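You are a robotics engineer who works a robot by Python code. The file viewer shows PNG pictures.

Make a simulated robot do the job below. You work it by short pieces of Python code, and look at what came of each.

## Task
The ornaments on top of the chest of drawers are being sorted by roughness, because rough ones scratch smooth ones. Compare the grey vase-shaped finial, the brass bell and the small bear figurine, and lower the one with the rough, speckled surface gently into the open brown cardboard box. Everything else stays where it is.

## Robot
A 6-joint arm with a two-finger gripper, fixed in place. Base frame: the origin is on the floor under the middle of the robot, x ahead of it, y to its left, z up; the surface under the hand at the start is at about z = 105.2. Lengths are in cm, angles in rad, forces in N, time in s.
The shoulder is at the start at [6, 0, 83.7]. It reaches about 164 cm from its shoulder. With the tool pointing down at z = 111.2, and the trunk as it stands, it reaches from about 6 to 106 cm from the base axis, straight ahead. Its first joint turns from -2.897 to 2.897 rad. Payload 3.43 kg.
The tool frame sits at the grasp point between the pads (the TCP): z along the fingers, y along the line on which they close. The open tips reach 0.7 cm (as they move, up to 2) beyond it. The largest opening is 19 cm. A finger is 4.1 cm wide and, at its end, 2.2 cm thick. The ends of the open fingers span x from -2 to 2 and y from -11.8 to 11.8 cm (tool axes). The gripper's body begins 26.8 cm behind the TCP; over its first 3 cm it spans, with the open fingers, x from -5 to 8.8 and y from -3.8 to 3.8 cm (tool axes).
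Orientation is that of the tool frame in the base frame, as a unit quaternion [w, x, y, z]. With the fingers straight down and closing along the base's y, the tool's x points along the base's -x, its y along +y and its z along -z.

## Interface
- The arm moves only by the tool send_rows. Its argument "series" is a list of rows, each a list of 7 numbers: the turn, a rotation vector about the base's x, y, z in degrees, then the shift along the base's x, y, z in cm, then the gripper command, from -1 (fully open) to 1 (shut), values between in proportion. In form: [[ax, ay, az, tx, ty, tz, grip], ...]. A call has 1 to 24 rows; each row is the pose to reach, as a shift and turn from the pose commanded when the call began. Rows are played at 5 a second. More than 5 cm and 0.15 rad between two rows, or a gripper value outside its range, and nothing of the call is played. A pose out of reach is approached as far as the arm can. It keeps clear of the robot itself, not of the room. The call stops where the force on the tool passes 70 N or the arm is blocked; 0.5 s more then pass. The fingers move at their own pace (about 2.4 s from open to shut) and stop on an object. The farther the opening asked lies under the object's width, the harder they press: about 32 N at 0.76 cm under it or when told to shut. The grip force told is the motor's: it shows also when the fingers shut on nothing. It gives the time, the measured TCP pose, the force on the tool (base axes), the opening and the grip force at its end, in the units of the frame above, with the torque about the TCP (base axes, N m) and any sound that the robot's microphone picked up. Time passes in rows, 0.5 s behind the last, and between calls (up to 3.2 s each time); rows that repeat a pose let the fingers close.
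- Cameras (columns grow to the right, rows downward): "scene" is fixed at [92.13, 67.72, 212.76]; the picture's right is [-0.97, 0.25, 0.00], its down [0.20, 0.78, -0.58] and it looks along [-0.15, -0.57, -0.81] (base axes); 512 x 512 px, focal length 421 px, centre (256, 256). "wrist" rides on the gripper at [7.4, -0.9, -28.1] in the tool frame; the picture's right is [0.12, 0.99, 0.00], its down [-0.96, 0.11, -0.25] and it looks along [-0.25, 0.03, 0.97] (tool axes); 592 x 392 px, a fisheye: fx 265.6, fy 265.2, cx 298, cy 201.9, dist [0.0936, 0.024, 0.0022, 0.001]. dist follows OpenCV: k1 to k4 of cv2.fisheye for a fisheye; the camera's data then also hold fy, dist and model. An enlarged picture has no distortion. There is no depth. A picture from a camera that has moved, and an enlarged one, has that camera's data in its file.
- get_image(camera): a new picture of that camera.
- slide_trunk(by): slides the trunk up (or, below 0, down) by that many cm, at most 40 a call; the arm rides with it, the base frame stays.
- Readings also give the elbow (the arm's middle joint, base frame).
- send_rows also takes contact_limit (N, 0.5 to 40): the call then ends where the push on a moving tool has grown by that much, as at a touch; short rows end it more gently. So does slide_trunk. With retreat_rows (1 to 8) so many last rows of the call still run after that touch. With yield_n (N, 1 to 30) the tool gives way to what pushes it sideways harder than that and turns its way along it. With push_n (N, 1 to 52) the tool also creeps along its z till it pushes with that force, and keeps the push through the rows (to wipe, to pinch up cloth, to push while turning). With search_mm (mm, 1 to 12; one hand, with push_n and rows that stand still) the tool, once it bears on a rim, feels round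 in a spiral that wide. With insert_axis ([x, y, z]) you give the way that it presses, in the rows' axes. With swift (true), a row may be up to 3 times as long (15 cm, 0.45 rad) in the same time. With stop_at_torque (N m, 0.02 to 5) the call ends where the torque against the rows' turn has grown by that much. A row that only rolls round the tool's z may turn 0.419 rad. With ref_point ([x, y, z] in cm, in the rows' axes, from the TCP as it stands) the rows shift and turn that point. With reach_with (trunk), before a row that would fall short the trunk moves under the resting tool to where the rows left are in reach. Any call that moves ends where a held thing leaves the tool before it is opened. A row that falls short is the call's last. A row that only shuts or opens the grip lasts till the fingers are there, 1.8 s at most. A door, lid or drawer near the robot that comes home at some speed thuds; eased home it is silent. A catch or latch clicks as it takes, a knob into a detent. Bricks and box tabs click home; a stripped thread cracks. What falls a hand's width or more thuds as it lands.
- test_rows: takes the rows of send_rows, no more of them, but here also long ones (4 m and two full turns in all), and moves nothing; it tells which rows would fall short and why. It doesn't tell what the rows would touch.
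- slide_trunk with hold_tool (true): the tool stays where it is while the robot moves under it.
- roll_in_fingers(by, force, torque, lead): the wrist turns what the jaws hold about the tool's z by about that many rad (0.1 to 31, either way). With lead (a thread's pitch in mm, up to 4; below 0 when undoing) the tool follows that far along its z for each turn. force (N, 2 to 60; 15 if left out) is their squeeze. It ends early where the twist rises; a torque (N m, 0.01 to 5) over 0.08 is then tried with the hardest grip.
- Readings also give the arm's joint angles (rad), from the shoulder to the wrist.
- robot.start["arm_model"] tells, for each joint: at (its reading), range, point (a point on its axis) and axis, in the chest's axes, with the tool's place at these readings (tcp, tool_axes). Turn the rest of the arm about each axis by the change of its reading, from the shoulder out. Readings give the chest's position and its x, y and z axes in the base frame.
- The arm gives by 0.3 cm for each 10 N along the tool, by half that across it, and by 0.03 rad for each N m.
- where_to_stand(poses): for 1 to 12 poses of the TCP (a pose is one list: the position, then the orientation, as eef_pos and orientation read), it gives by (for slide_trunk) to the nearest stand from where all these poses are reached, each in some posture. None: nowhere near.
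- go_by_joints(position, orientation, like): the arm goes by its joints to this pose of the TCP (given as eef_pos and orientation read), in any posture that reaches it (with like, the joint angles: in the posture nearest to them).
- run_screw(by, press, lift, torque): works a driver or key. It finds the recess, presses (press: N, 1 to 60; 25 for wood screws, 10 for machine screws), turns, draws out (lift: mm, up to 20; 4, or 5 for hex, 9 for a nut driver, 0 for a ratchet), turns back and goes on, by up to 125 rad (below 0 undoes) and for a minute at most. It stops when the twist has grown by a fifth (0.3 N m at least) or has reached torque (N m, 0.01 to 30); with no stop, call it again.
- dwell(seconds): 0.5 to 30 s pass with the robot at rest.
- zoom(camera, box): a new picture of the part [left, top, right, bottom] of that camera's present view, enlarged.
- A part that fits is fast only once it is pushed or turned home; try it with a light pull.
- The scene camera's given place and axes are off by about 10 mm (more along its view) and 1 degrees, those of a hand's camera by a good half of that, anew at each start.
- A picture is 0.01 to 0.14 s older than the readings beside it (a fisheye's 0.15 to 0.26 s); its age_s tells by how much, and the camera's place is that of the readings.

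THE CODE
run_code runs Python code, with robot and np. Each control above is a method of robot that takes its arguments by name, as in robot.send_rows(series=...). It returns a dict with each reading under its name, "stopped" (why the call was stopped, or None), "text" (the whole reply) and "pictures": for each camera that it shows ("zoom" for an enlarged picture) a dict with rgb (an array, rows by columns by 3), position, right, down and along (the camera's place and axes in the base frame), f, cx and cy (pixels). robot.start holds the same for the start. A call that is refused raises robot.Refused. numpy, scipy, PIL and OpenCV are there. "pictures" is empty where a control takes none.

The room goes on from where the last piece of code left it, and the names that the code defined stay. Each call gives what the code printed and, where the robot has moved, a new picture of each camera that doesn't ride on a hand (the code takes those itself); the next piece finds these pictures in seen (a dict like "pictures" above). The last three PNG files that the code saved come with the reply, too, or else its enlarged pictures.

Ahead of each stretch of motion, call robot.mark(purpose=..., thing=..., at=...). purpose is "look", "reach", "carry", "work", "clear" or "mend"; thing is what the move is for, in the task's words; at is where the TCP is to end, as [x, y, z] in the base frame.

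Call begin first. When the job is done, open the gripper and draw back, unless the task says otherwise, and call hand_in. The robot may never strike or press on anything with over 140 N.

Request:
begin()

```text
The code runs in /workdir/runs/start0.
time: 0.0
eef_pos: [58.91, -0.32, 138.21]
orientation: [0.0, 0.0, 1.0, 0.0]
wrist_force: [0.3, 0.0, 0.0]
ft_torque: [-0.01, 0.01, 0.01]
opening: 18.98
grip_force: 0.0
joint angles: [0.005, 0.051, 0.0, 1.093, 0.0, 1.998, -0.005]
elbow: [14.14, -0.11, 154.23]
trunk travel left (down, up): [-21.2, 2.8]
chest position: [-0.02, 0.05, 83.72]
chest axes: [[1.0, -0.0002, 0.0], [0.0002, 1.0, -0.0001], [0.0, 0.0001, 1.0]]
at 0 s; pictures: scene
```

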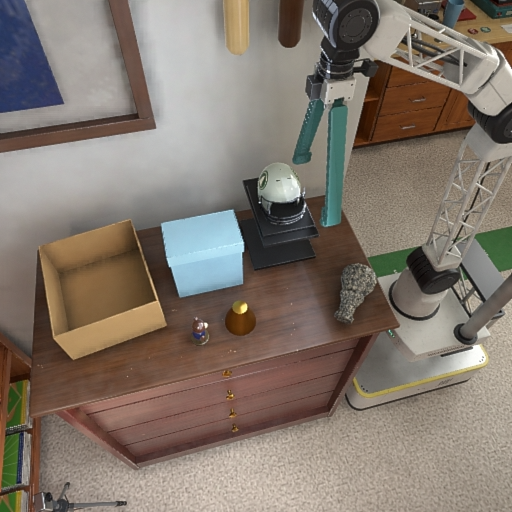

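```python
from PIL import Image
import json
print(robot.start.keys())
print(robot.start['arm_model'])
def sv(p,name):
    Image.fromarray(np.asarray(p['rgb']).astype(np.uint8)).save(name)
z1=robot.zoom(camera='scene',box=[310,245,400,335]); sv(z1['pictures']['zoom'],'z1.png')
z2=robot.zoom(camera='scene',box=[175,275,275,375]); sv(z2['pictures']['zoom'],'z2.png')
w=robot.get_image(camera='wrist'); sv(w['pictures']['wrist'],'w0.png')
print({k:v for k,v in w['pictures']['wrist'].items() if k!='rgb'})
print({k:v for k,v in z1['pictures']['zoom'].items() if k!='rgb'})
print({k:v for k,v in robot.start['pictures']['scene'].items() if k!='rgb'})
```

```text
dict_keys(['stopped', 'text', 'time', 'eef_pos', 'orientation', 'wrist_force', 'ft_torque', 'opening', 'grip_force', 'joint angles', 'elbow', 'trunk travel left (down, up)', 'chest position', 'chest axes', 'pictures', 'arm_model'])
{'at': [0.00593, 0.04992, 0.0, 1.0931, 0.00017, 1.99858, -0.00559], 'range': [[-2.86234, 2.86234], [-1.46608, 2.05949], [0.0, 0.0], [0.03491, 2.56563], [-2.86234, 2.86234], [-2.00713, 2.00713], [-3.00197, 3.00197]], 'point': [[6.0, 0.0, -21.43], [6.0, 0.0, 0.01], [7.05, -0.01, 21.21], [14.27, -0.06, 70.44], [27.22, -0.14, 81.58], [58.92, -0.33, 96.04], [58.92, -0.32, 89.04]], 'axis': [[0.0, 0.0001, -1.0], [0.006, 1.0, 0.0001], [0.0, 0.0, 0.0], [0.006, 1.0, 0.0001], [0.9098, -0.0055, 0.415], [0.0059, 1.0, 0.0003], [0.0001, 0.0003, -1.0]], 'slides': [False, False, False, False, False, False, False], 'tcp': [58.92, -0.31, 54.54], 'tool_axes': [[-1.0, 0.0002, -0.0001], [0.0002, 1.0, 0.0003], [0.0001, 0.0003, -1.0]]}
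{'position': array([ 51.62,  -1.31, 166.36]), 'right': array([-1.18e-01,  9.93e-01,  1.00e-04]), 'down': array([0.9618, 0.1142, 0.2491]), 'along': array([ 0.2473,  0.0294, -0.9685]), 'f': 265.6, 'cx': 298.0, 'cy': 201.9, 'fy': 265.2, 'dist': array([0.0936, 0.024 , 0.0022, 0.001 ]), 'model': 'fisheye', 'age_s': 0.201}
{'position': array([ 92.13,  67.72, 212.76]), 'right': array([-0.9677,  0.2522,  0.    ]), 'down': array([ 0.2046,  0.7849, -0.5849]), 'along': array([-0.1475, -0.566 , -0.8111]), 'f': 2392.6, 'cx': -307.2, 'cy': 62.6, 'age_s': 0.089}
{'position': array([ 92.13,  67.72, 212.76]), 'right': array([-0.9677,  0.2522,  0.    ]), 'down': array([ 0.2046,  0.7849, -0.5849]), 'along': array([-0.1475, -0.566 , -0.8111]), 'f': 420.6, 'cx': 256.0, 'cy': 256.0, 'age_s': 0.089}
at 0 s; pictures: z1.png, z2.png, w0.png
```

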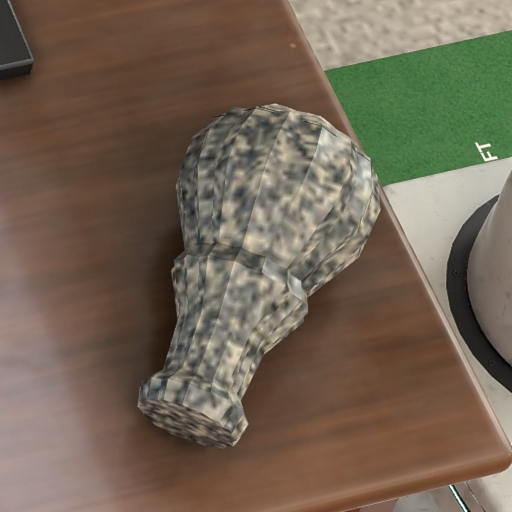

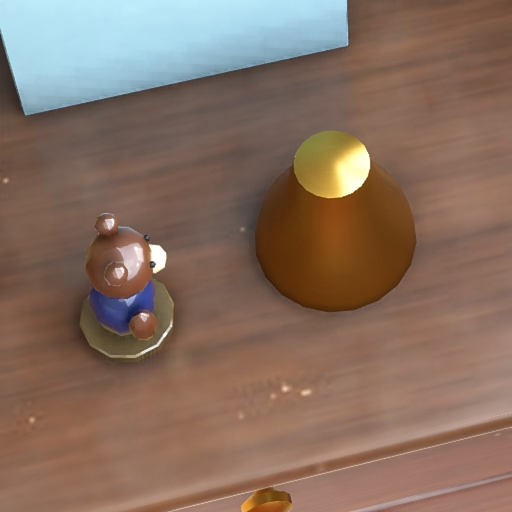

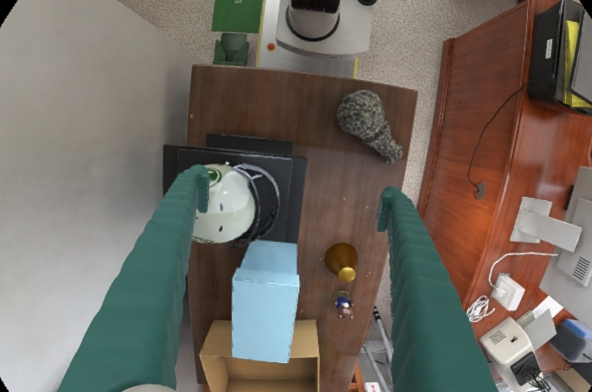

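```python
z3=robot.zoom(camera='wrist',box=[320,75,420,175]); sv(z3['pictures']['zoom'],'z3.png')
print({k:v for k,v in z3['pictures']['zoom'].items() if k!='rgb'}, z3['pictures']['zoom']['rgb'].shape)
z4=robot.zoom(camera='scene',box=[20,200,190,370]); sv(z4['pictures']['zoom'],'z4.png')
z5=robot.zoom(camera='wrist',box=[180,232,340,392]); sv(z5['pictures']['zoom'],'z5.png')
print({k:v for k,v in z5['pictures']['zoom'].items() if k!='rgb'}, z5['pictures']['zoom']['rgb'].shape)
```

```text
{'position': array([ 51.62,  -1.31, 166.36]), 'right': array([-1.18e-01,  9.93e-01,  1.00e-04]), 'down': array([0.9618, 0.1142, 0.2491]), 'along': array([ 0.2473,  0.0294, -0.9685]), 'f': 1373.1, 'cx': -112.7, 'cy': 731.7, 'age_s': 0.201} (592, 592, 3)
{'position': array([ 51.62,  -1.31, 166.36]), 'right': array([-1.18e-01,  9.93e-01,  1.00e-04]), 'down': array([0.9618, 0.1142, 0.2491]), 'along': array([ 0.2473,  0.0294, -0.9685]), 'f': 797.3, 'cx': 435.4, 'cy': -91.4, 'age_s': 0.201} (592, 592, 3)
at 0 s; pictures: z3.png, z4.png, z5.png
```

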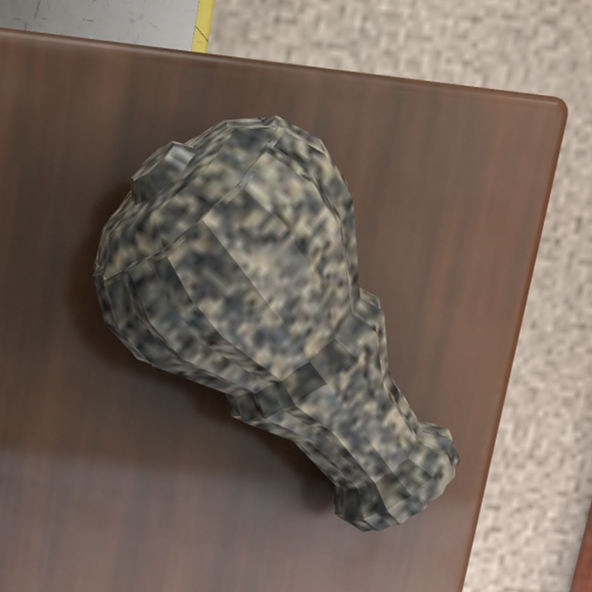

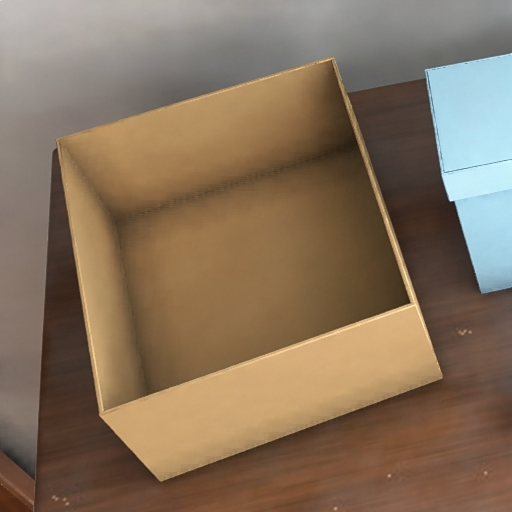

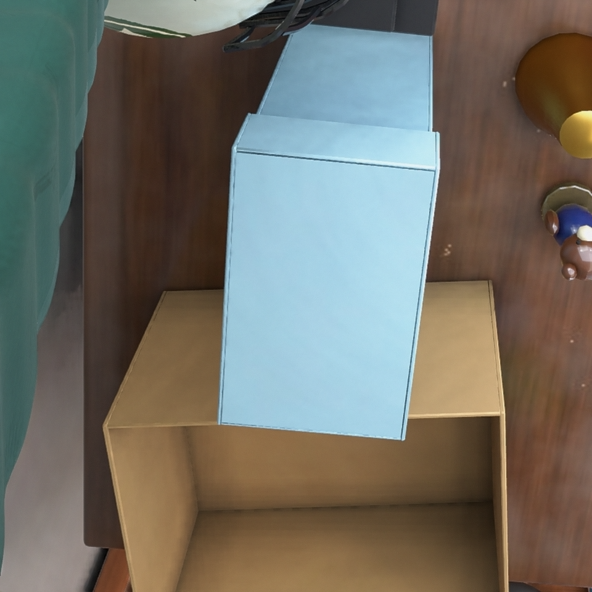

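```python
def ray(p,u,v):
    d=np.array(p['along'])+np.array(p['right'])*(u-p['cx'])/p['f']+np.array(p['down'])*(v-p['cy'])/p['f']
    return np.array(p['position'],float),d/np.linalg.norm(d)
def onz(p,u,v,z):
    o,d=ray(p,u,v); return o+d*(z-o[2])/d[2]
def tri(*rs):
    A=np.zeros((3,3));b=np.zeros(3)
    for o,d in rs:
        M=np.eye(3)-np.outer(d,d);A+=M;b+=M@o
    x=np.linalg.solve(A,b)
    return x.round(2),[round(float(np.linalg.norm(np.cross(x-o,d))),2) for o,d in rs]
def proj(p,X):
    d=np.array(X)-p['position']
    z=d@p['along']
    return np.stack([p['cx']+p['f']*(d@p['right'])/z,p['cy']+p['f']*(d@p['down'])/z],-1)
P1,P2,P3,P4,P5=[z['pictures']['zoom'] for z in (z1,z2,z3,z4,z5)]
S=robot.start['pictures']['scene']
print('corner',tri(ray(P1,512,462),ray(P3,567,100)),onz(P1,512,462,105.2),onz(P3,567,100,105.2))
print('box near front top',tri(ray(P4,416,305),ray(P5,504,413)))
print('box near front bottom',tri(ray(P4,442,377),ray(P5,491,281)),onz(P4,442,377,105.2),onz(P5,491,281,105.2))
print('box near back top',tri(ray(P4,334,58),ray(P5,104,427)))
print('box near back bottom',onz(P5,163,292,105.2))
print('box far front bottom',onz(P4,162,481,105.2))
for z in (118,120,122):
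    print(z,[onz(P4,u,v,z).round(1) for u,v in [(416,305),(334,58),(57,139),(100,414)]])
print('bulb',tri(ray(P1,279,195),ray(P3,226,250)))
print('foot',tri(ray(P1,193,410),ray(P3,397,477)))
print('ring',tri(ray(P1,241,290),ray(P3,307,355)))
print('bell knob',tri(ray(P2,332,163),ray(P5,584,134)))
print('blue',tri(ray(P4,426,69),ray(P5,219,423)),tri(ray(P4,442,174),ray(P5,406,439)))
z6=robot.zoom(camera='scene',box=[150,130,350,330]); sv(z6['pictures']['zoom'],'z6.png');P6=z6['pictures']['zoom']
z7=robot.zoom(camera='wrist',box=[150,110,330,290]); sv(z7['pictures']['zoom'],'z7.png');P7=z7['pictures']['zoom']
z8=robot.zoom(camera='scene',box=[200,0,512,312]); sv(z8['pictures']['zoom'],'z8.png');P8=z8['pictures']['zoom']
```

```text
corner (array([ 37.58,  25.74, 103.02]), [0.8, 0.8]) [ 39.4973261   26.45606689 105.2       ] [ 37.29966686  25.14107673 105.2       ]
box near front top (array([102.63,   9.59, 117.96]), [0.49, 0.49])
box near front bottom (array([102.66,   9.46, 103.95]), [0.64, 0.64]) [102.97698792   9.57665646 105.2       ] [101.02096617   9.59841686 105.2       ]
box near back top (array([107.2 , -20.16, 118.11]), [0.39, 0.39])
box near back bottom [105.67281522 -19.68114556 105.2       ]
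box far front bottom [128.40736949  13.47841588 105.2       ]
118 [array([102.9,   9.1, 118. ]), array([107.4, -20.8, 118. ]), array([133.4, -17.2, 118. ]), array([128.9,  12.8, 118. ])]
120 [array([102.7,  10.4, 120. ]), array([107.1, -18.9, 120. ]), array([132.5, -15.4, 120. ]), array([128.1,  14. , 120. ])]
122 [array([102.5,  11.6, 122. ]), array([106.8, -17. , 122. ]), array([131.6, -13.6, 122. ]), array([127.4,  15.1, 122. ])]
bulb (array([ 45.65,  11.18, 108.98]), [0.56, 0.56])
foot (array([ 53.63,  20.61, 106.57]), [0.6, 0.6])
ring (array([ 49.21,  15.43, 107.86]), [0.61, 0.61])
bell knob (array([ 82.01,  13.29, 112.27]), [0.49, 0.49])
blue (array([ 98.1 , -10.17, 125.09]), [0.45, 0.45]) (array([ 98.14,   1.88, 125.05]), [0.57, 0.57])
at 0 s; pictures: z6.png, z7.png, z8.png
```

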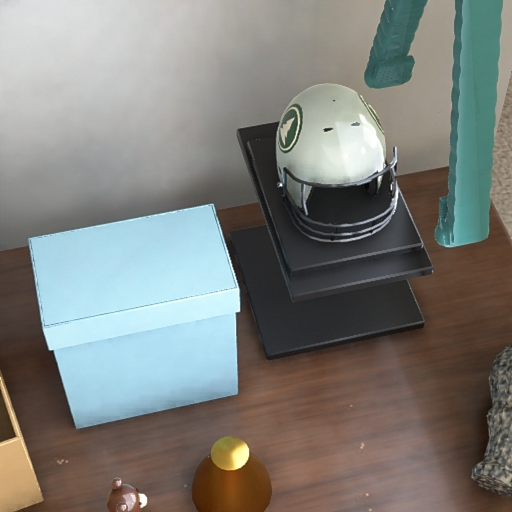

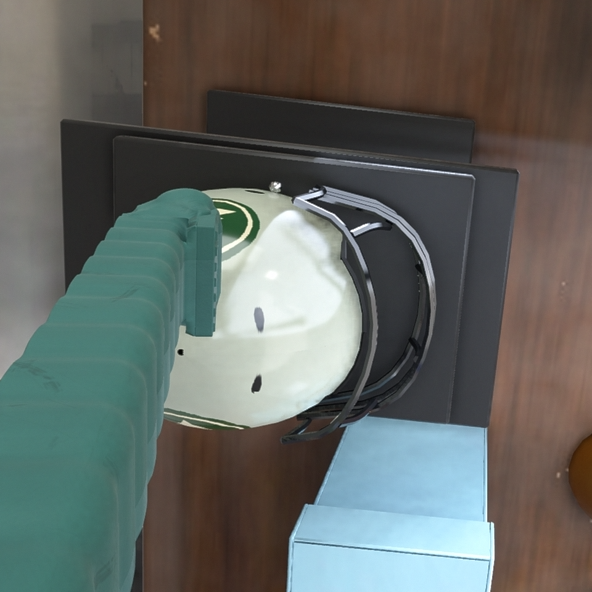

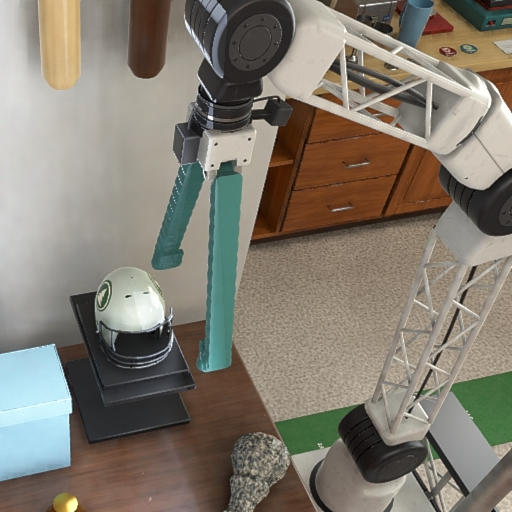

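```python
from scipy.optimize import least_squares
from scipy.spatial.transform import Rotation as R
import cv2
cor=[ # name, scene (pic,u,v), wrist (pic,u,v), on table
('standbase',(P6,424,322),(P7,474,120),0),
('plateFR',(P6,433,269),(P7,518,170),0),
('topFR',(P6,422,245),(P7,474,176),0),
('speck1',(P6,362,445),(P7,563,285),1),
('speck2',(P4,464,331),(P5,446,250),1),
('speck3',(P2,242,229),(P5,505,84),1),
('b1',(P6,214,205),(P5,232,149),0),
('b2',(P6,238,288),(P5,439,168),0),
('b3',(P6,29,238),(P5,219,423),0),
('b4',(P6,43,327),(P5,406,439),0),
('b5',(P2,348,45),(P5,433,36),1),
('box1',(P4,416,305),(P5,504,413),0),
('box2',(P4,442,377),(P5,491,281),1),
('box3',(P4,334,58),(P5,104,427),0),
('knob',(P2,332,163),(P5,584,134),0),
]
def adj(p,x):
    q=dict(p); r=R.from_rotvec(np.radians(x[3:6]))
    q['position']=np.array(p['position'])+x[:3]
    for k in('right','down','along'): q[k]=r.apply(p[k])
    return q
X0=np.array([tri(ray(*c[1]),ray(*c[2]))[0] for c in cor])
def res(x):
    out=[x[0:3]/1.0,x[3:6]/0.7,x[6:9]/0.4,x[9:12]/0.4]
    X=x[12:].reshape(-1,3)
    for c,Xi in zip(cor,X):
        out.append((proj(adj(c[1][0],x[:6]),Xi)-c[1][1:])/1.5)
        out.append((proj(adj(c[2][0],x[6:12]),Xi)-c[2][1:])/1.5)
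        if c[3]: out.append([(Xi[2]-105.2)/0.15])
    return np.concatenate(out)
s=least_squares(res,np.r_[np.zeros(12),X0.ravel()],loss='soft_l1')
xs,xw=s.x[:6],s.x[6:12]
print(xs.round(2),xw.round(2),s.cost)
for c,Xi in zip(cor,s.x[12:].reshape(-1,3)): print(c[0],Xi.round(2))
A1,A2,A4,A6,A8=[adj(p,xs) for p in (P1,P2,P4,P6,P8)]
A3,A5,A7=[adj(p,xw) for p in (P3,P5,P7)]
print('bulb',tri(ray(A1,279,195),ray(A3,226,250)))
print('foot',tri(ray(A1,193,410),ray(A3,397,477)))
print('corner',tri(ray(A1,512,462),ray(A3,567,100)))
zr=s.x[12:].reshape(-1,3)[11,2]
print([onz(A4,u,v,zr).round(1) for u,v in [(416,305),(334,58),(57,139),(100,414)]])
print('box floor far back',onz(A4,118,219,105.5))
print('helmet',tri(ray(A6,331,140),ray(A7,240,308)))
```

```text
[-0.23 -0.02 -0.77 -0.14  0.84  0.25] [ 0.04  0.    0.12  0.38 -0.11 -0.12] 78.17111116977162
standbase [ 53.34  -1.95 106.83]
plateFR [ 55.39   1.02 121.23]
topFR [ 55.9   -1.44 122.54]
speck1 [ 65.28   6.75 105.14]
speck2 [ 98.67   5.49 105.2 ]
speck3 [ 85.65   9.53 100.87]
b1 [ 77.38  -9.65 126.  ]
b2 [ 77.36   2.15 125.95]
b3 [ 97.05  -9.53 125.83]
b4 [ 97.06   2.33 125.81]
b5 [ 77.62   1.88 105.61]
box1 [101.45   9.95 118.96]
box2 [101.35   9.89 105.26]
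box3 [105.9  -19.27 119.03]
knob [ 81.12  13.59 113.57]
bulb (array([ 45.47,  11.48, 110.69]), [0.01, 0.01])
foot (array([ 53.26,  20.76, 108.24]), [0.01, 0.01])
corner (array([ 37.5 ,  25.79, 104.85]), [0.14, 0.14])
[array([101.4,  10. , 119. ]), array([105.9, -19.3, 119. ]), array([131.2, -15.4, 119. ]), array([126.7,  14. , 119. ])]
box floor far back [130.57280987 -15.41573589 105.5       ]
helmet (array([ 63.23, -12.37, 129.3 ]), [0.41, 0.41])
at 0 s; pictures: none, as the robot has not moved
```

```python
cor=[c for c in cor if c[0]!='speck3']
X0=np.array([tri(ray(*c[1]),ray(*c[2]))[0] for c in cor])
s=least_squares(res,np.r_[np.zeros(12),X0.ravel()],loss='soft_l1')
xs,xw=s.x[:6],s.x[6:12]
print(xs.round(2),xw.round(2),s.cost)
for c,Xi in zip(cor,s.x[12:].reshape(-1,3)): print(c[0],Xi.round(2))
A1,A2,A4,A6,A8=[adj(p,xs) for p in (P1,P2,P4,P6,P8)]
A3,A5,A7=[adj(p,xw) for p in (P3,P5,P7)]
sil1=np.array([(273,104),(321,116),(348,135),(371,160),(381,207),(360,255),(308,296),(307,313),(264,354),(240,400),(248,424),(235,446),(203,445),(160,427),(138,405),(141,383),(163,370),(177,318),(172,268),(186,250),(177,187),(193,140),(215,119),(236,108)])
sil3=np.array([(277,116),(322,140),(354,202),(359,288),(379,297),(386,340),(388,375),(421,423),(448,429),(459,460),(452,483),(430,505),(400,523),(364,531),(336,514),(335,484),(292,440),(234,416),(227,394),(137,359),(105,322),(94,275),(102,230),(133,192),(132,177),(150,155),(171,141),(187,144),(225,121)])
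from scipy.spatial import cKDTree
def dens(poly,n=8):
    return np.concatenate([np.linspace(poly[i],poly[(i+1)%len(poly)],n,endpoint=False) for i in range(len(poly))])
def axis(yaw,pit): return np.array([np.cos(yaw)*np.cos(pit),np.sin(yaw)*np.cos(pit),-np.sin(pit)])
def rings(x):
    c=x[:3];a=axis(x[3],x[4]);e1=np.cross([0,0,1],a);e1/=np.linalg.norm(e1);e2=np.cross(a,e1)
    t=np.linspace(0,2*np.pi,40,endpoint=False)
    n=(len(x)-5)//2
    return [c+a*s_+r*(np.outer(np.cos(t),e1)+np.outer(np.sin(t),e2)) for s_,r in zip(x[5:5+n],x[5+n:])]
def render(p,x,sc=2):
    H,W=p['rgb'].shape[:2];m=np.zeros((H,W),np.uint8)
    rg=[proj(p,r) for r in rings(x)]
    for a,b in zip(rg[:-1],rg[1:]):
        h=cv2.convexHull((np.r_[a,b]*16).astype(np.int32)); cv2.fillConvexPoly(m,h,255,cv2.LINE_AA,4)
    return m
def pm(p,sil):
    m=np.zeros(p['rgb'].shape[:2],np.uint8);cv2.fillPoly(m,[sil.astype(np.int32)],255,cv2.LINE_AA);return m
M1,M3=pm(P1,sil1),pm(P3,sil3)
def sm(m): return cv2.resize(cv2.GaussianBlur(m.astype(np.float32)/255,(0,0),3),None,fx=.25,fy=.25,interpolation=cv2.INTER_AREA).ravel()
m1,m3=sm(M1),sm(M3)
x0=np.r_[45.5,11.5,110.3,np.radians(50),np.radians(10),[-4.8,-4.1,-2.8,-0.5,2,5,5.5,7,8.5,11,11.7,12.8],[1.4,1.5,4,5,4.6,3,3.3,2.8,2.2,1.9,2.5,2.3]]
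def r2(x): return np.r_[sm(render(A1,x))-m1,sm(render(A3,x))-m3,(x-x0)[5:]*0.15]
def jac(x):
    J=[]
    for i in range(len(x)):
        d=np.zeros(len(x));d[i]=0.01 if i in(3,4) else 0.08
        J.append((r2(x+d)-r2(x-d))/(2*d[i]))
    return np.array(J).T
f=least_squares(r2,x0,jac=jac,max_nfev=40)
xf=f.x;n=12
print(f.cost,xf[:3].round(2),np.degrees(xf[3:5]).round(1));print(np.c_[xf[5:5+n],xf[5+n:]].round(2))
ss=np.linspace(xf[5],xf[4+n],400);rr=np.interp(ss,xf[5:5+n],xf[5+n:])
print('vol',np.pi*(rr**2).sum()*(ss[1]-ss[0]),'com s',(ss*rr**2).sum()/(rr**2).sum())
for p,nm in((A1,'f1.png'),(A3,'f3.png')):
    im=np.ascontiguousarray(p['rgb']).astype(np.uint8).copy()
    for r in rings(xf): cv2.polylines(im,[proj(p,r).astype(np.int32)],True,(255,0,0),1)
    Image.fromarray(im).save(nm)
```

```text
[-0.3   0.16 -0.5  -0.14  0.47  0.15] [ 0.05 -0.03  0.13  0.26 -0.31 -0.13] 38.78046645892788
standbase [ 53.59  -2.11 106.24]
plateFR [ 55.6    0.92 120.8 ]
topFR [ 56.11  -1.56 122.12]
speck1 [ 65.52   6.6  105.14]
speck2 [ 99.15   5.39 105.14]
b1 [ 77.7   -9.81 125.85]
b2 [ 77.68   2.06 125.77]
b3 [ 97.43  -9.69 125.81]
b4 [ 97.45   2.23 125.76]
b5 [ 78.07   1.78 105.37]
box1 [101.9    9.87 118.87]
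box2 [101.85   9.8  105.19]
box3 [106.34 -19.49 119.03]
knob [ 81.53  13.54 113.31]
11.215816614644297 [ 45.64  11.28 109.99] [50.  10.6]
[[-4.35  1.04]
 [-4.57  0.06]
 [-2.92  3.9 ]
 [-1.02  5.01]
 [ 1.34  4.86]
 [ 4.73  3.12]
 [ 5.65  3.45]
 [ 6.94  2.88]
 [ 8.31  2.23]
 [11.29  2.01]
 [12.29  2.71]
 [13.19  2.46]]
vol 678.1711014154023 com s 2.4913214277432916
at 0 s; pictures: f1.png, f3.png
```

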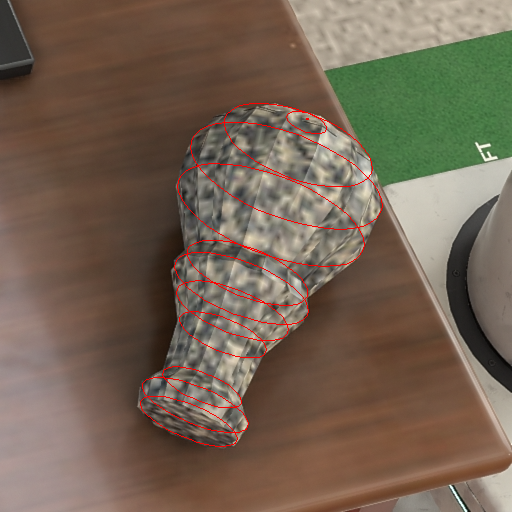

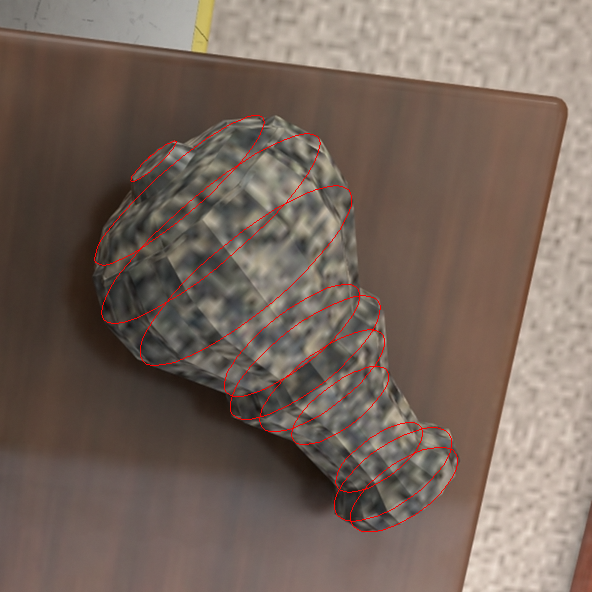

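```python
from scipy.spatial.transform import Slerp
Rdown=R.from_quat([0,1,0,0])
def ori(yaw,tilt): return R.from_euler('z',yaw,degrees=True)*R.from_euler('y',-tilt,degrees=True)*Rdown
def q(r): x=r.as_quat(); return [float(x[3]),float(x[0]),float(x[1]),float(x[2])]
def fromq(w): return R.from_quat([w[1],w[2],w[3],w[0]])
def g(op): return float(np.clip(1-2*op/19,-1,1))
cmd=dict(p=np.array(robot.start['eef_pos'],float),r=fromq(robot.start['orientation']))
def mkrows(path): return [[*map(float,np.degrees((r*cmd['r'].inv()).as_rotvec())),*map(float,np.array(p)-cmd['p']),float(gr)] for p,r,gr in path]
def go(path,**k):
    o=robot.send_rows(series=mkrows(path),**k)
    if o['stopped'] is None: cmd['p']=np.array(path[-1][0],float);cmd['r']=path[-1][1]
    else: cmd['p']=np.array(o['eef_pos'],float);cmd['r']=fromq(o['orientation'])
    print(o['text']);return o
ax=axis(xf[3],xf[4])
Rg=ori(50,25); zg=Rg.apply([0,0,1]); print(zg)
G=xf[:3]+ax*0.7+np.array([0,0,-0.2]); PG=G-zg*10
print(G,PG)
def bez(P,t):
    P=[np.array(p,float) for p in P]
    while len(P)>1: P=[a*(1-t)+b*t for a,b in zip(P[:-1],P[1:])]
    return P[0]
def ease(t): return t*t*(3-2*t)
N=16;sl=Slerp([0,1],R.concatenate([cmd['r'],Rg]))
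path1=[]
for i in range(1,N+1):
    t=ease(i/N)
    path1.append((bez([cmd['p'],cmd['p']+[-10,5,0.5],PG-zg*10+[0,1.5,0],PG],t),sl(t),g(19-4.5*min(1,t*1.6))))
print(robot.test_rows(series=mkrows(path1))['text'])
print('plate back',onz(A7,62,120,120.8),'plate far',onz(A6,293,297,120.8))
def boxd(P,lo,hi): return np.linalg.norm(np.maximum(0,np.maximum(np.array(lo)-P,P-np.array(hi))),axis=1).min()
def handpts(p,r,gr):
    op=(1-gr)*9.5;pts=[]
    for s_ in(-1,1):
        for u in np.linspace(0,1,15):
            for x_ in(-2.2,2.2):
                for th in(0,2.5):
                    pts.append([x_,s_*((op/2)*(1-u)+1.5*u+th),2-29*u])
    for x_ in(-5,9.5):
        for y_ in(-4,0,4): pts.append([x_,y_,-26.5])
    return r.apply(pts)+p
for p,r,gr in path1:
    P=handpts(p,r,gr)
    print(p.round(1),'stand',boxd(P,[55,-24,105],[73,1,122.5]).round(1),'helmet',(np.linalg.norm(P-[63.5,-12,128.5],axis=1).min()-6.5).round(1))
print(robot.where_to_stand(poses=[[*G,*q(Rg)],[113.6,-3.3,110.2,*q(ori(8,25))],[113.6,-3.3,128,*q(ori(8,34))]])['text'])
z9=robot.zoom(camera='scene',box=[275,140,365,230]); sv(z9['pictures']['zoom'],'z9.png')
z10=robot.zoom(camera='wrist',box=[350,165,450,265]); sv(z10['pictures']['zoom'],'z10.png')
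```

```text
[ 0.27165378  0.32374437 -0.90630779]
[ 46.08428158  11.80817665 109.66190538] [ 43.36774376   8.57073294 118.72498325]
every row is in reach
plate back [ 55.78391206 -25.05452752 120.8       ] plate far [ 71.46910774   0.86744861 120.8       ]
[ 58.6  -0.2 138.2] stand 13.7 helmet 1.6
[ 57.6   0.3 138.2] stand 13.6 helmet 1.8
[ 56.2   1.  138.1] stand 13.3 helmet 2.2
[ 54.4   1.8 137.7] stand 12.8 helmet 2.7
[ 52.3   2.7 136.9] stand 12.0 helmet 3.6
[ 50.2   3.6 135.7] stand 11.0 helmet 4.7
[ 48.2   4.5 134. ] stand 9.5 helmet 6.0
[ 46.4   5.3 132.1] stand 7.8 helmet 7.6
[ 44.9   6.1 129.8] stand 6.2 helmet 9.3
[ 43.8   6.7 127.5] stand 4.8 helmet 10.9
[ 43.1   7.3 125.2] stand 3.9 helmet 12.2
[ 42.9   7.7 123.1] stand 3.8 helmet 13.2
[ 42.9   8.1 121.3] stand 3.9 helmet 13.8
[ 43.1   8.3 119.9] stand 4.0 helmet 14.2
[ 43.3   8.5 119. ] stand 4.1 helmet 14.4
[ 43.4   8.6 118.7] stand 4.2 helmet 14.4
by: 0.0
at 0 s; pictures: scene, z9.png, z10.png
```

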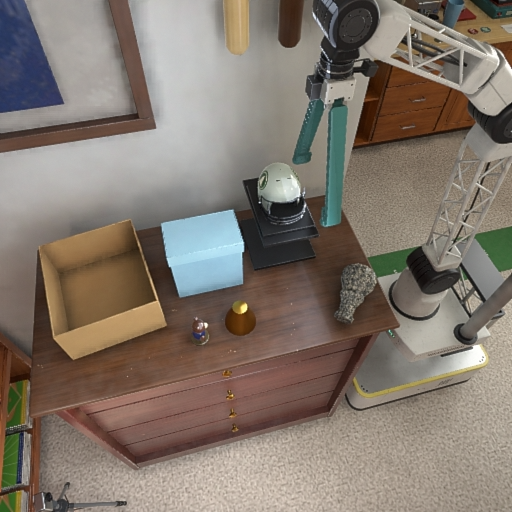

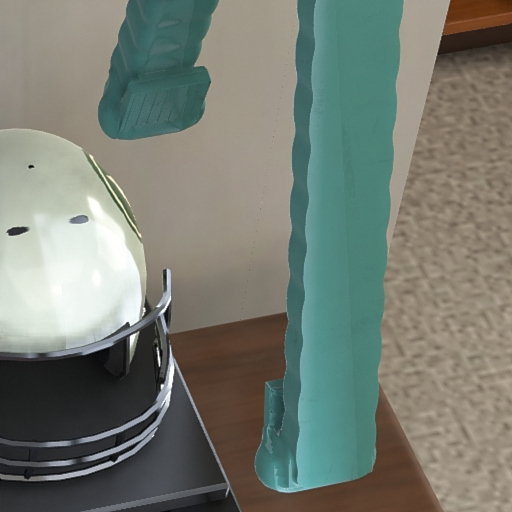

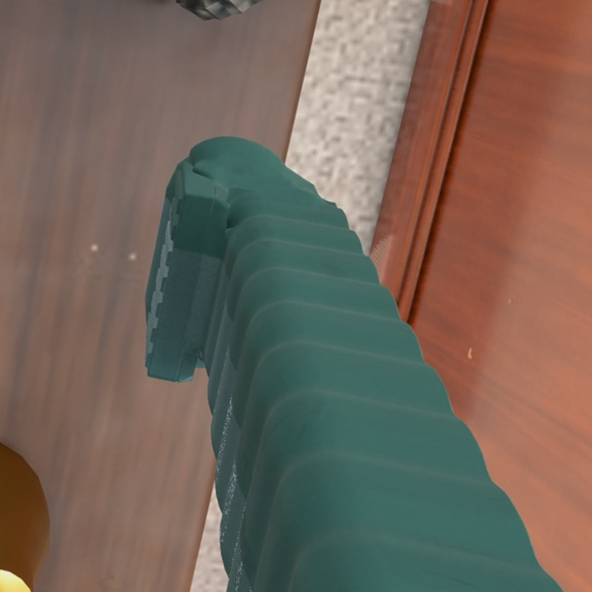

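```python
robot.mark(purpose='reach',thing='grey vase-shaped finial',at=[float(v) for v in G])
o=go(path1)
w1=robot.get_image(camera='wrist')['pictures']['wrist']; sv(w1,'w1.png')
W1=robot.zoom(camera='wrist',box=[200,120,400,320])['pictures']['zoom']
B1=dict(W1)
def adjw(p,r):
    d=r*Rdown.inv()
    return adj(p,np.r_[d.apply(xw[:3]),d.apply(xw[3:])])
B1=adjw(W1,fromq(o['orientation']))
im=np.ascontiguousarray(W1['rgb']).astype(np.uint8).copy()
for r in rings(xf): cv2.polylines(im,[proj(B1,r).astype(np.int32)],True,(255,0,0),1)
Image.fromarray(im).save('w1z.png')
```

```text
time: 3.6
eef_pos: [43.37, 8.51, 118.78]
orientation: [0.197, -0.414, 0.884, 0.092]
wrist_force: [-0.6, 0.8, 0.0]
ft_torque: [-0.01, -0.01, -0.05]
opening: 14.52
grip_force: 0.1
joint angles: [0.185, -0.421, 0.0, 1.967, 0.386, 1.384, -1.091]
elbow: [-18.01, 4.68, 150.37]
joints allow a turn about the tool's z of: [4.014, -1.92]
trunk travel left (down, up): [-21.2, 2.8]
chest position: [-0.03, 0.06, 83.72]
chest axes: [[1.0, 0.0, 0.0002], [0.0, 1.0, -0.0001], [-0.0002, 0.0001, 1.0]]
at 4 s; pictures: scene, w1.png, w1z.png
```

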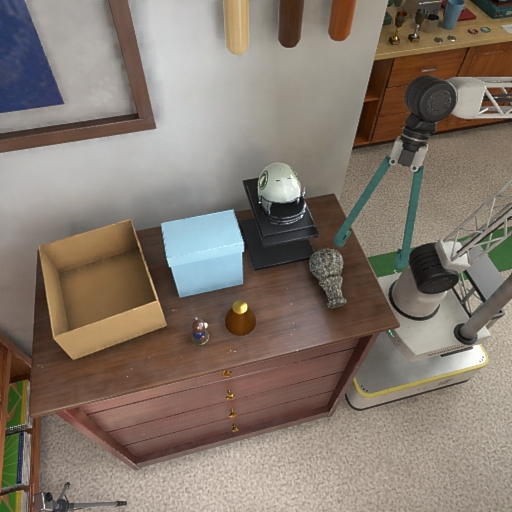

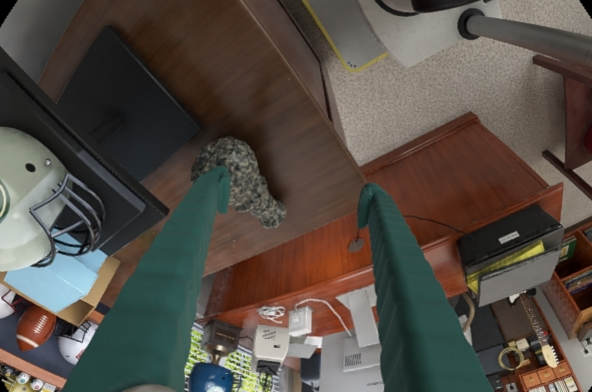

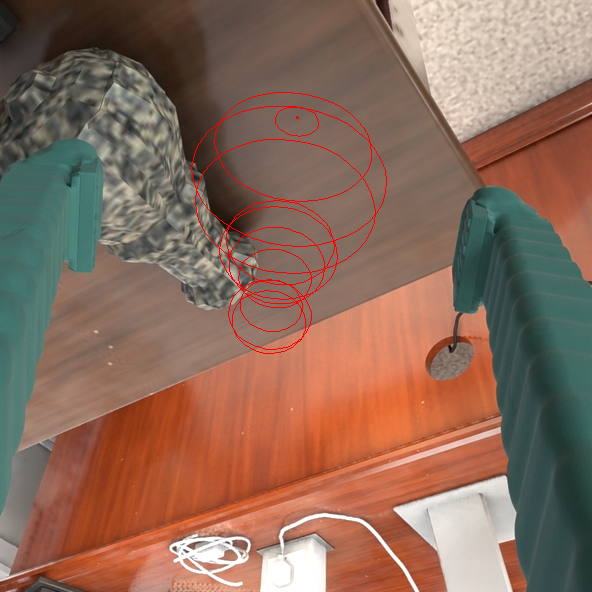

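```python
za=robot.zoom(camera='scene',box=[283,232,373,322]);Q1=za['pictures']['zoom'];sv(Q1,'q1.png')
zb=robot.zoom(camera='wrist',box=[178,120,298,240]);Q3=zb['pictures']['zoom'];sv(Q3,'q3.png')
print(za['text'],zb['text'])
```

```text
5.69 times; it has an f, cx and cy of its own 4.59 times; it has an f, cx and cy of its own
at 4 s; pictures: q1.png, q3.png
```

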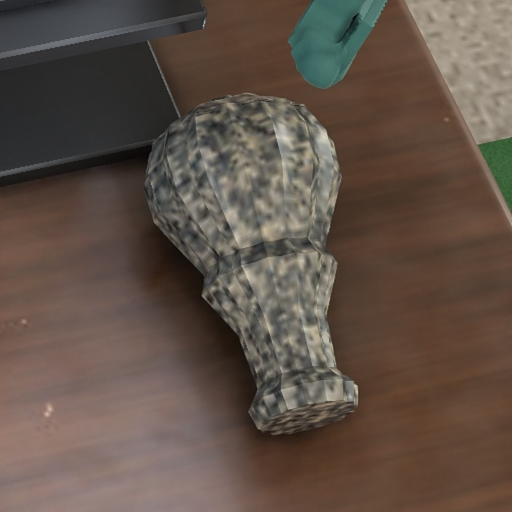

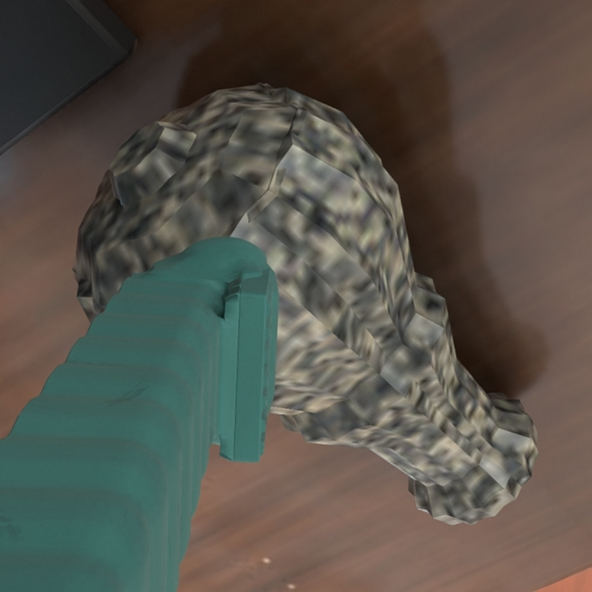

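```python
sq1=np.array([(246,93),(282,97),(305,106),(331,138),(341,176),(326,249),(337,261),(326,317),(335,369),(357,386),(357,407),(342,422),(306,432),(272,435),(257,428),(249,410),(257,386),(237,331),(202,295),(205,277),(155,226),(145,182),(150,148),(176,120),(205,102)])
sq3=np.array([(263,83),(294,91),(342,111),(376,155),(398,187),(414,273),(431,279),(445,301),(458,361),(487,393),(519,399),(537,428),(533,473),(516,499),(494,516),(458,525),(433,518),(415,507),(408,477),(362,448),(308,443),(272,415),(170,385),(92,322),(77,296),(75,268),(79,233),(107,169),(127,137),(160,121),(215,91)])
C1=adj(Q1,xs);C3=adjw(Q3,fromq(o['orientation']))
mm1,mm3=sm(pm(Q1,sq1)),sm(pm(Q3,sq3))
occ=1-sm(pm(Q3,np.array([(85,322),(125,275),(230,232),(282,270),(278,470),(200,591),(0,591),(0,430)])))
def full(y): return np.r_[y,xf[5:]]
def r3(y): return np.r_[sm(render(C1,full(y)))-mm1,(sm(render(C3,full(y)))-mm3)*occ*0.7]
def jn(fn):
    def j(y):
        J=[]
        for i in range(len(y)):
            d=np.zeros(len(y));d[i]=0.01 if i in(3,4) else 0.08
            J.append((fn(y+d)-fn(y-d))/(2*d[i]))
        return np.array(J).T
    return j
c0=onz(C1,243,180,110);f0=onz(C1,304,400,107.8)
f=least_squares(r3,np.r_[c0,np.arctan2(*(f0-c0)[1::-1]),xf[4]],jac=jn(r3),max_nfev=40)
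y2=f.x;print(f.cost,y2[:3].round(2),np.degrees(y2[3:]).round(1))
for p,nm in((C1,'f1.png'),(C3,'f3.png')):
    im=np.ascontiguousarray(p['rgb']).astype(np.uint8).copy()
    for r in rings(full(y2)): cv2.polylines(im,[proj(p,r).astype(np.int32)],True,(255,0,0),1)
    Image.fromarray(im).save(nm)
Q1b=robot.zoom(camera='scene',box=[283,232,373,322])['pictures']['zoom']
print('diff',np.abs(Q1b['rgb'].astype(float)-Q1['rgb']).mean())
print('stand base corner',onz(C3,137,40,106.2))
Q6=robot.zoom(camera='scene',box=[150,130,350,330])['pictures']['zoom'];sv(Q6,'q6.png')
```

```text
12.449915 [ 53.2    3.68 110.09] [86.1 11.6]
diff 0.7973861694335938
stand base corner [ 53.3769138   -2.29795319 106.2       ]
at 4 s; pictures: f1.png, f3.png, q6.png
```

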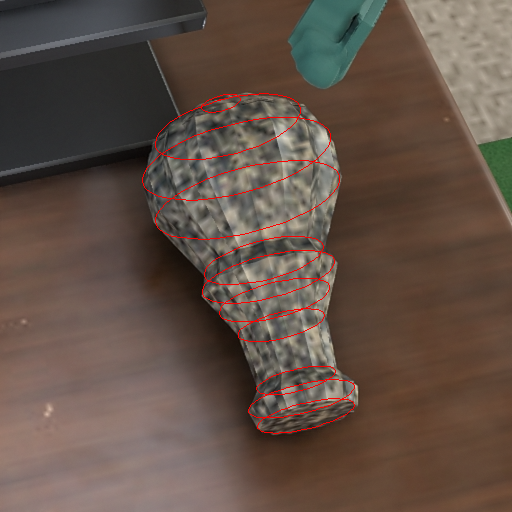

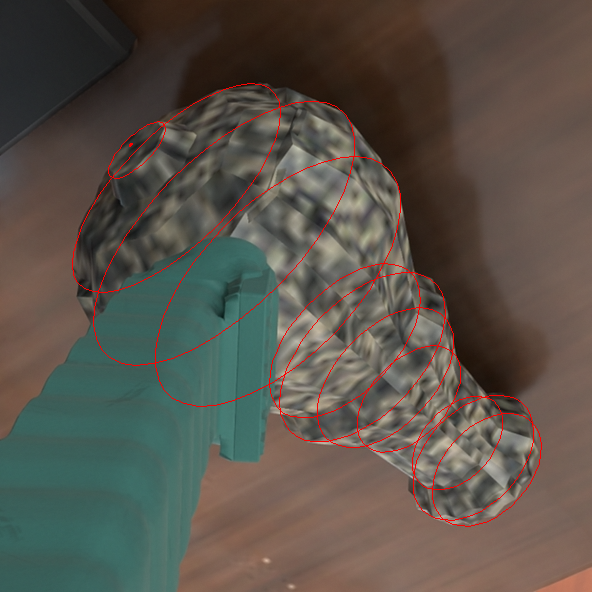

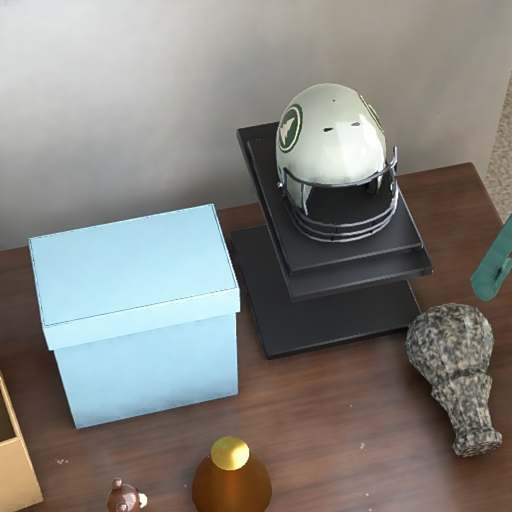

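```python
am=robot.start['arm_model'];CH=np.array([0,0.05,83.72])
def fk(qq):
    Rr=R.identity();t=np.zeros(3);pts=[]
    for i in range(7):
        p=np.array(am['point'][i]);a=np.array(am['axis'][i])
        pts.append(Rr.apply(p)+t+CH)
        r=R.from_rotvec(a*(qq[i]-am['at'][i]))
        t=t+Rr.apply(p-r.apply(p));Rr=Rr*r
    return Rr.apply(am['tcp'])+t+CH,Rr*R.from_matrix(np.array(am['tool_axes']).T),pts
idx=[0,1,3,4,5,6]
def ik(p,r,q0):
    def fn(v):
        qq=np.zeros(7);qq[idx]=v;a,b,_=fk(qq);return np.r_[a-p,(b*r.inv()).as_rotvec()*40]
    s_=least_squares(fn,np.array(q0)[idx]);qq=np.zeros(7);qq[idx]=s_.x;return qq,np.sqrt(2*s_.cost)
zr=118.95
BC=np.array([onz(A4,u,v,zr) for u,v in [(416,305),(334,58),(57,139),(100,414)]]);print(BC.round(1),BC.mean(0).round(1))
def wall(P):
    P=P[P[:,2]<zr+0.7]
    if len(P)==0: return np.full(4,99.)
    out=[]
    for i in range(4):
        e=BC[(i+1)%4,:2]-BC[i,:2];nn=np.array([-e[1],e[0]])/np.linalg.norm(e)
        out.append(((P[:,:2]-BC[i,:2])@nn).min()-0.3)
    return np.array(out)
ax2=axis(y2[3],y2[4]);G=y2[:3]+ax2*0.7+np.array([0,0,-0.15]);print('G',G)
FP=np.concatenate(rings(full(y2)))
for L,yaw,roll,T in[(28,150,7,(118.3,-4.5)),(28,160,4,(118.5,-4)),(30,155,5,(118.3,-4.3)),(25,140,12,(118,-5)),(12,99,22,(117.5,-6))]:
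    Rg=ori(86.1,-L)
    D=R.from_euler('z',yaw-86.1,degrees=True)*R.from_rotvec(-ax2*np.radians(roll))
    Rp=D*Rg;Tp=np.r_[T,G[2]+0.3]
    qq,e=ik(Tp,Rp,[0,.6,0,.9,0,1.2,-2.5]);pts=fk(qq)[2]
    H=handpts(Tp,Rp,g(13));F=D.apply(FP-G)+Tp
    u=(pts[2]-pts[1]);u/=np.linalg.norm(u)
    print(L,yaw,roll,'z',Rp.apply([0,0,1]).round(2),'q',qq.round(2),round(e,2),'elbow',pts[3].round(1),'edge',np.linalg.norm(np.cross(np.array([37.3,0,105.2])-pts[1],u)).round(1),'hand wall',wall(H).round(1),'low',H[:,2].min().round(1),'fin wall',wall(F).round(1),F[:,2].min().round(2))
    for ex in(6,10,14):
        E=R.from_euler('y',-ex,degrees=True);Th=Tp+[-3,0,18]
        q2,e=ik(Th,E*Rp,qq);print('   ',ex,q2.round(2),round(e,2),((E*D).apply(FP-G)+Th)[:,2].min().round(1))
```

```text
[[101.9  10.  119. ]
 [106.3 -19.5 119. ]
 [131.8 -15.7 119. ]
 [127.3  13.8 119. ]] [116.8  -2.9 119. ]
G [ 53.24508722   4.35924281 109.79845306]
28 150 7 z [ 0.46 -0.13 -0.88] q [-0.01  0.56  0.    0.99 -0.15  1.1  -2.57] 0.0 elbow [ 47.9   0.5 141. ] edge 15.0 hand wall [2.9 4.  3.6 7.7] low 106.2 fin wall [2.6 7.5 6.1 6.9] 105.27
    6 [-0.01  0.51  0.    0.78 -0.15  1.27 -2.59] 0.0 122.3
    10 [-0.01  0.45  0.    0.92 -0.16  1.12 -2.57] 0.0 121.6
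    14 [-0.01  0.4   0.    1.04 -0.17  0.98 -2.54] 0.0 121.0
28 160 4 z [ 0.46 -0.1  -0.88] q [-0.    0.57  0.    0.98 -0.11  1.11 -2.76] 0.0 elbow [ 48.1   0.  140.8] edge 14.8 hand wall [3.8 4.  4.4 7.2] low 106.7 fin wall [2. 8. 6. 8.] 105.28
    6 [-0.    0.51  0.    0.76 -0.1   1.28 -2.78] 0.0 122.2
    10 [-0.    0.45  0.    0.91 -0.11  1.13 -2.77] 0.0 121.5
    14 [-0.    0.4   0.    1.03 -0.12  0.98 -2.75] 0.0 120.8
30 155 5 z [ 0.49 -0.14 -0.86] q [-0.01  0.55  0.    1.04 -0.17  1.05 -2.64] 0.0 elbow [ 46.8   0.6 141.7] edge 15.6 hand wall [3.  3.9 4.1 7.2] low 106.5 fin wall [2.2 7.8 6.2 7.4] 105.28
    6 [-0.02  0.48  0.    0.84 -0.16  1.21 -2.67] 0.0 122.2
    10 [-0.02  0.43  0.    0.97 -0.17  1.06 -2.64] 0.0 121.5
    14 [-0.02  0.38  0.    1.08 -0.18  0.93 -2.61] 0.0 120.9
25 140 12 z [ 0.45 -0.11 -0.89] q [ 0.    0.57  0.    0.97 -0.12  1.13 -2.42] 0.0 elbow [ 4.820e+01 -1.000e-01  1.407e+02] edge 14.8 hand wall [2.2 4.3 3.3 8.9] low 105.6 fin wall [3.4 7.  6.5 6.1] 105.27
    6 [ 0.    0.52  0.    0.75 -0.12  1.3  -2.44] 0.0 122.4
    10 [ 0.    0.45  0.    0.9  -0.12  1.15 -2.42] 0.0 121.8
    14 [ 0.    0.4   0.    1.02 -0.13  1.01 -2.4 ] 0.0 121.3
12 99 22 z [ 0.4  -0.13 -0.91] q [ 0.01  0.6   0.    0.89 -0.14  1.23 -1.75] 0.0 elbow [ 50.1  -0.2 139.2] edge 13.6 hand wall [ 2.   8.1  3.3 13.6] low 104.5 fin wall [7.7 6.3 7.5 5.1] 105.27
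    6 [ 0.01  0.57  0.    0.64 -0.13  1.42 -1.78] 0.0 123.1
    10 [ 0.01  0.49  0.    0.81 -0.14  1.26 -1.76] 0.0 123.0
    14 [ 0.01  0.43  0.    0.94 -0.14  1.11 -1.73] 0.0 122.9
at 4 s; pictures: none, as the robot has not moved
```

```python
Rg=ori(86.1,-30);zg=Rg.apply([0,0,1]);PG=G-zg*8.5
N=14;sl=Slerp([0,1],R.concatenate([cmd['r'],Rg]))
path2=[];kd=cKDTree(np.concatenate([np.linspace(a,b,5).reshape(-1,3) for a,b in zip(rings(full(y2))[:-1],rings(full(y2))[1:])]))
qq=np.array(o['joint angles'])
for i in range(1,N+1):
    t=ease(i/N)
    p=bez([cmd['p'],cmd['p']+[1,3,2.5],PG-zg*6+[-1,0,0.5],PG],t);r=sl(ease(min(1,i/(N-1))))
    path2.append((p,r,g(14.5)))
    P=handpts(p,r,g(14.5));qq,e=ik(p,r,qq)
    print(p.round(1),'plate',boxd(P,[55.3,-25,118],[72,1,122.5]).round(1),'helmet',(np.linalg.norm(P-[63.5,-11,128.5],axis=1).min()-8).round(1),'finial',kd.query(P)[0].min().round(1),qq.round(2))
print('at grasp plate',boxd(handpts(G,Rg,g(14.5)),[55.3,-25,118],[72,1,122.5]))
print(robot.test_rows(series=mkrows(path2))['text'])
```

```text
[ 43.4   8.7 118.8] plate 4.5 helmet 12.3 finial 2.3 [ 0.16 -0.42  0.    1.96  0.36  1.39 -1.07]
[ 43.6   9.  119.1] plate 4.8 helmet 12.4 finial 2.4 [ 0.09 -0.4   0.    1.93  0.31  1.4  -1.03]
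[ 44.    9.5 119.6] plate 4.5 helmet 12.2 finial 2.7 [ 0.   -0.37  0.    1.89  0.23  1.42 -0.97]
[ 44.7  10.  120.1] plate 3.9 helmet 11.8 finial 3.0 [-0.1  -0.33  0.    1.83  0.14  1.46 -0.91]
[ 45.8  10.4 120.5] plate 3.5 helmet 11.5 finial 3.8 [-0.21 -0.28  0.    1.78  0.05  1.52 -0.87]
[ 47.1  10.7 120.9] plate 3.7 helmet 11.3 finial 4.6 [-0.29 -0.22  0.    1.72 -0.04  1.58 -0.86]
[ 48.5  10.8 121. ] plate 4.2 helmet 11.1 finial 5.2 [-0.37 -0.17  0.    1.68 -0.13  1.64 -0.86]
[ 50.   10.7 120.9] plate 4.6 helmet 11.1 finial 5.7 [-0.43 -0.11  0.    1.64 -0.21  1.69 -0.88]
[ 51.3  10.4 120.4] plate 4.8 helmet 11.1 finial 6.0 [-0.47 -0.06  0.    1.63 -0.28  1.73 -0.91]
[ 52.3  10.  119.7] plate 4.8 helmet 11.3 finial 6.0 [-0.5  -0.03  0.    1.63 -0.34  1.76 -0.94]
[ 53.    9.5 118.9] plate 4.7 helmet 11.6 finial 5.8 [-0.53 -0.01  0.    1.64 -0.39  1.77 -0.96]
[ 53.3   9.1 118. ] plate 4.5 helmet 11.8 finial 5.5 [-0.54  0.01  0.    1.66 -0.42  1.77 -0.97]
[ 53.5   8.7 117.4] plate 4.3 helmet 11.9 finial 5.1 [-0.54  0.01  0.    1.67 -0.43  1.76 -0.98]
[ 53.5   8.6 117.2] plate 4.3 helmet 11.9 finial 5.0 [-0.54  0.01  0.    1.68 -0.43  1.75 -0.98]
at grasp plate 4.369346245152799
every row is in reach
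at 4 s; pictures: scene
```

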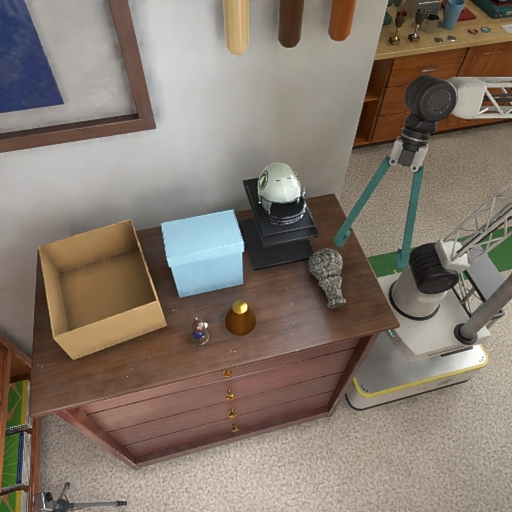

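```python
robot.mark(purpose='reach',thing='grey vase-shaped finial',at=[float(v) for v in G])
o=go(path2)
W2=robot.zoom(camera='wrist',box=[195,70,395,270])['pictures']['zoom']
B2=adjw(W2,fromq(o['orientation']))
im=np.ascontiguousarray(W2['rgb']).astype(np.uint8).copy()
for r in rings(full(y2)): cv2.polylines(im,[proj(B2,r).astype(np.int32)],True,(255,0,0),1)
for s_ in(-1,1):
    pad=fromq(o['orientation']).apply([[-2,s_*7.25,1.2],[2,s_*7.25,1.2],[2,s_*7.25,-2],[-2,s_*7.25,-2]])+o['eef_pos']
    cv2.polylines(im,[proj(B2,pad).astype(np.int32)],True,(255,255,0),1)
Image.fromarray(im).save('w2z.png')
Q=robot.zoom(camera='scene',box=[250,190,400,340])['pictures']['zoom'];sv(Q,'q.png')
```

```text
time: 7.1
eef_pos: [53.5, 8.66, 117.28]
orientation: [-0.189, -0.658, 0.708, -0.176]
wrist_force: [0.2, 0.0, 0.0]
ft_torque: [0.0, -0.03, 0.01]
opening: 14.52
grip_force: 0.1
joint angles: [-0.538, 0.01, 0.0, 1.676, -0.429, 1.754, -0.976]
elbow: [10.67, 2.73, 154.49]
joints allow a turn about the tool's z of: [3.84, -1.92]
trunk travel left (down, up): [-21.2, 2.8]
chest position: [-0.01, 0.06, 83.72]
chest axes: [[1.0, 0.0, 0.0], [0.0, 1.0, -0.0001], [0.0, 0.0001, 1.0]]
at 7 s; pictures: scene, w2z.png, q.png
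```

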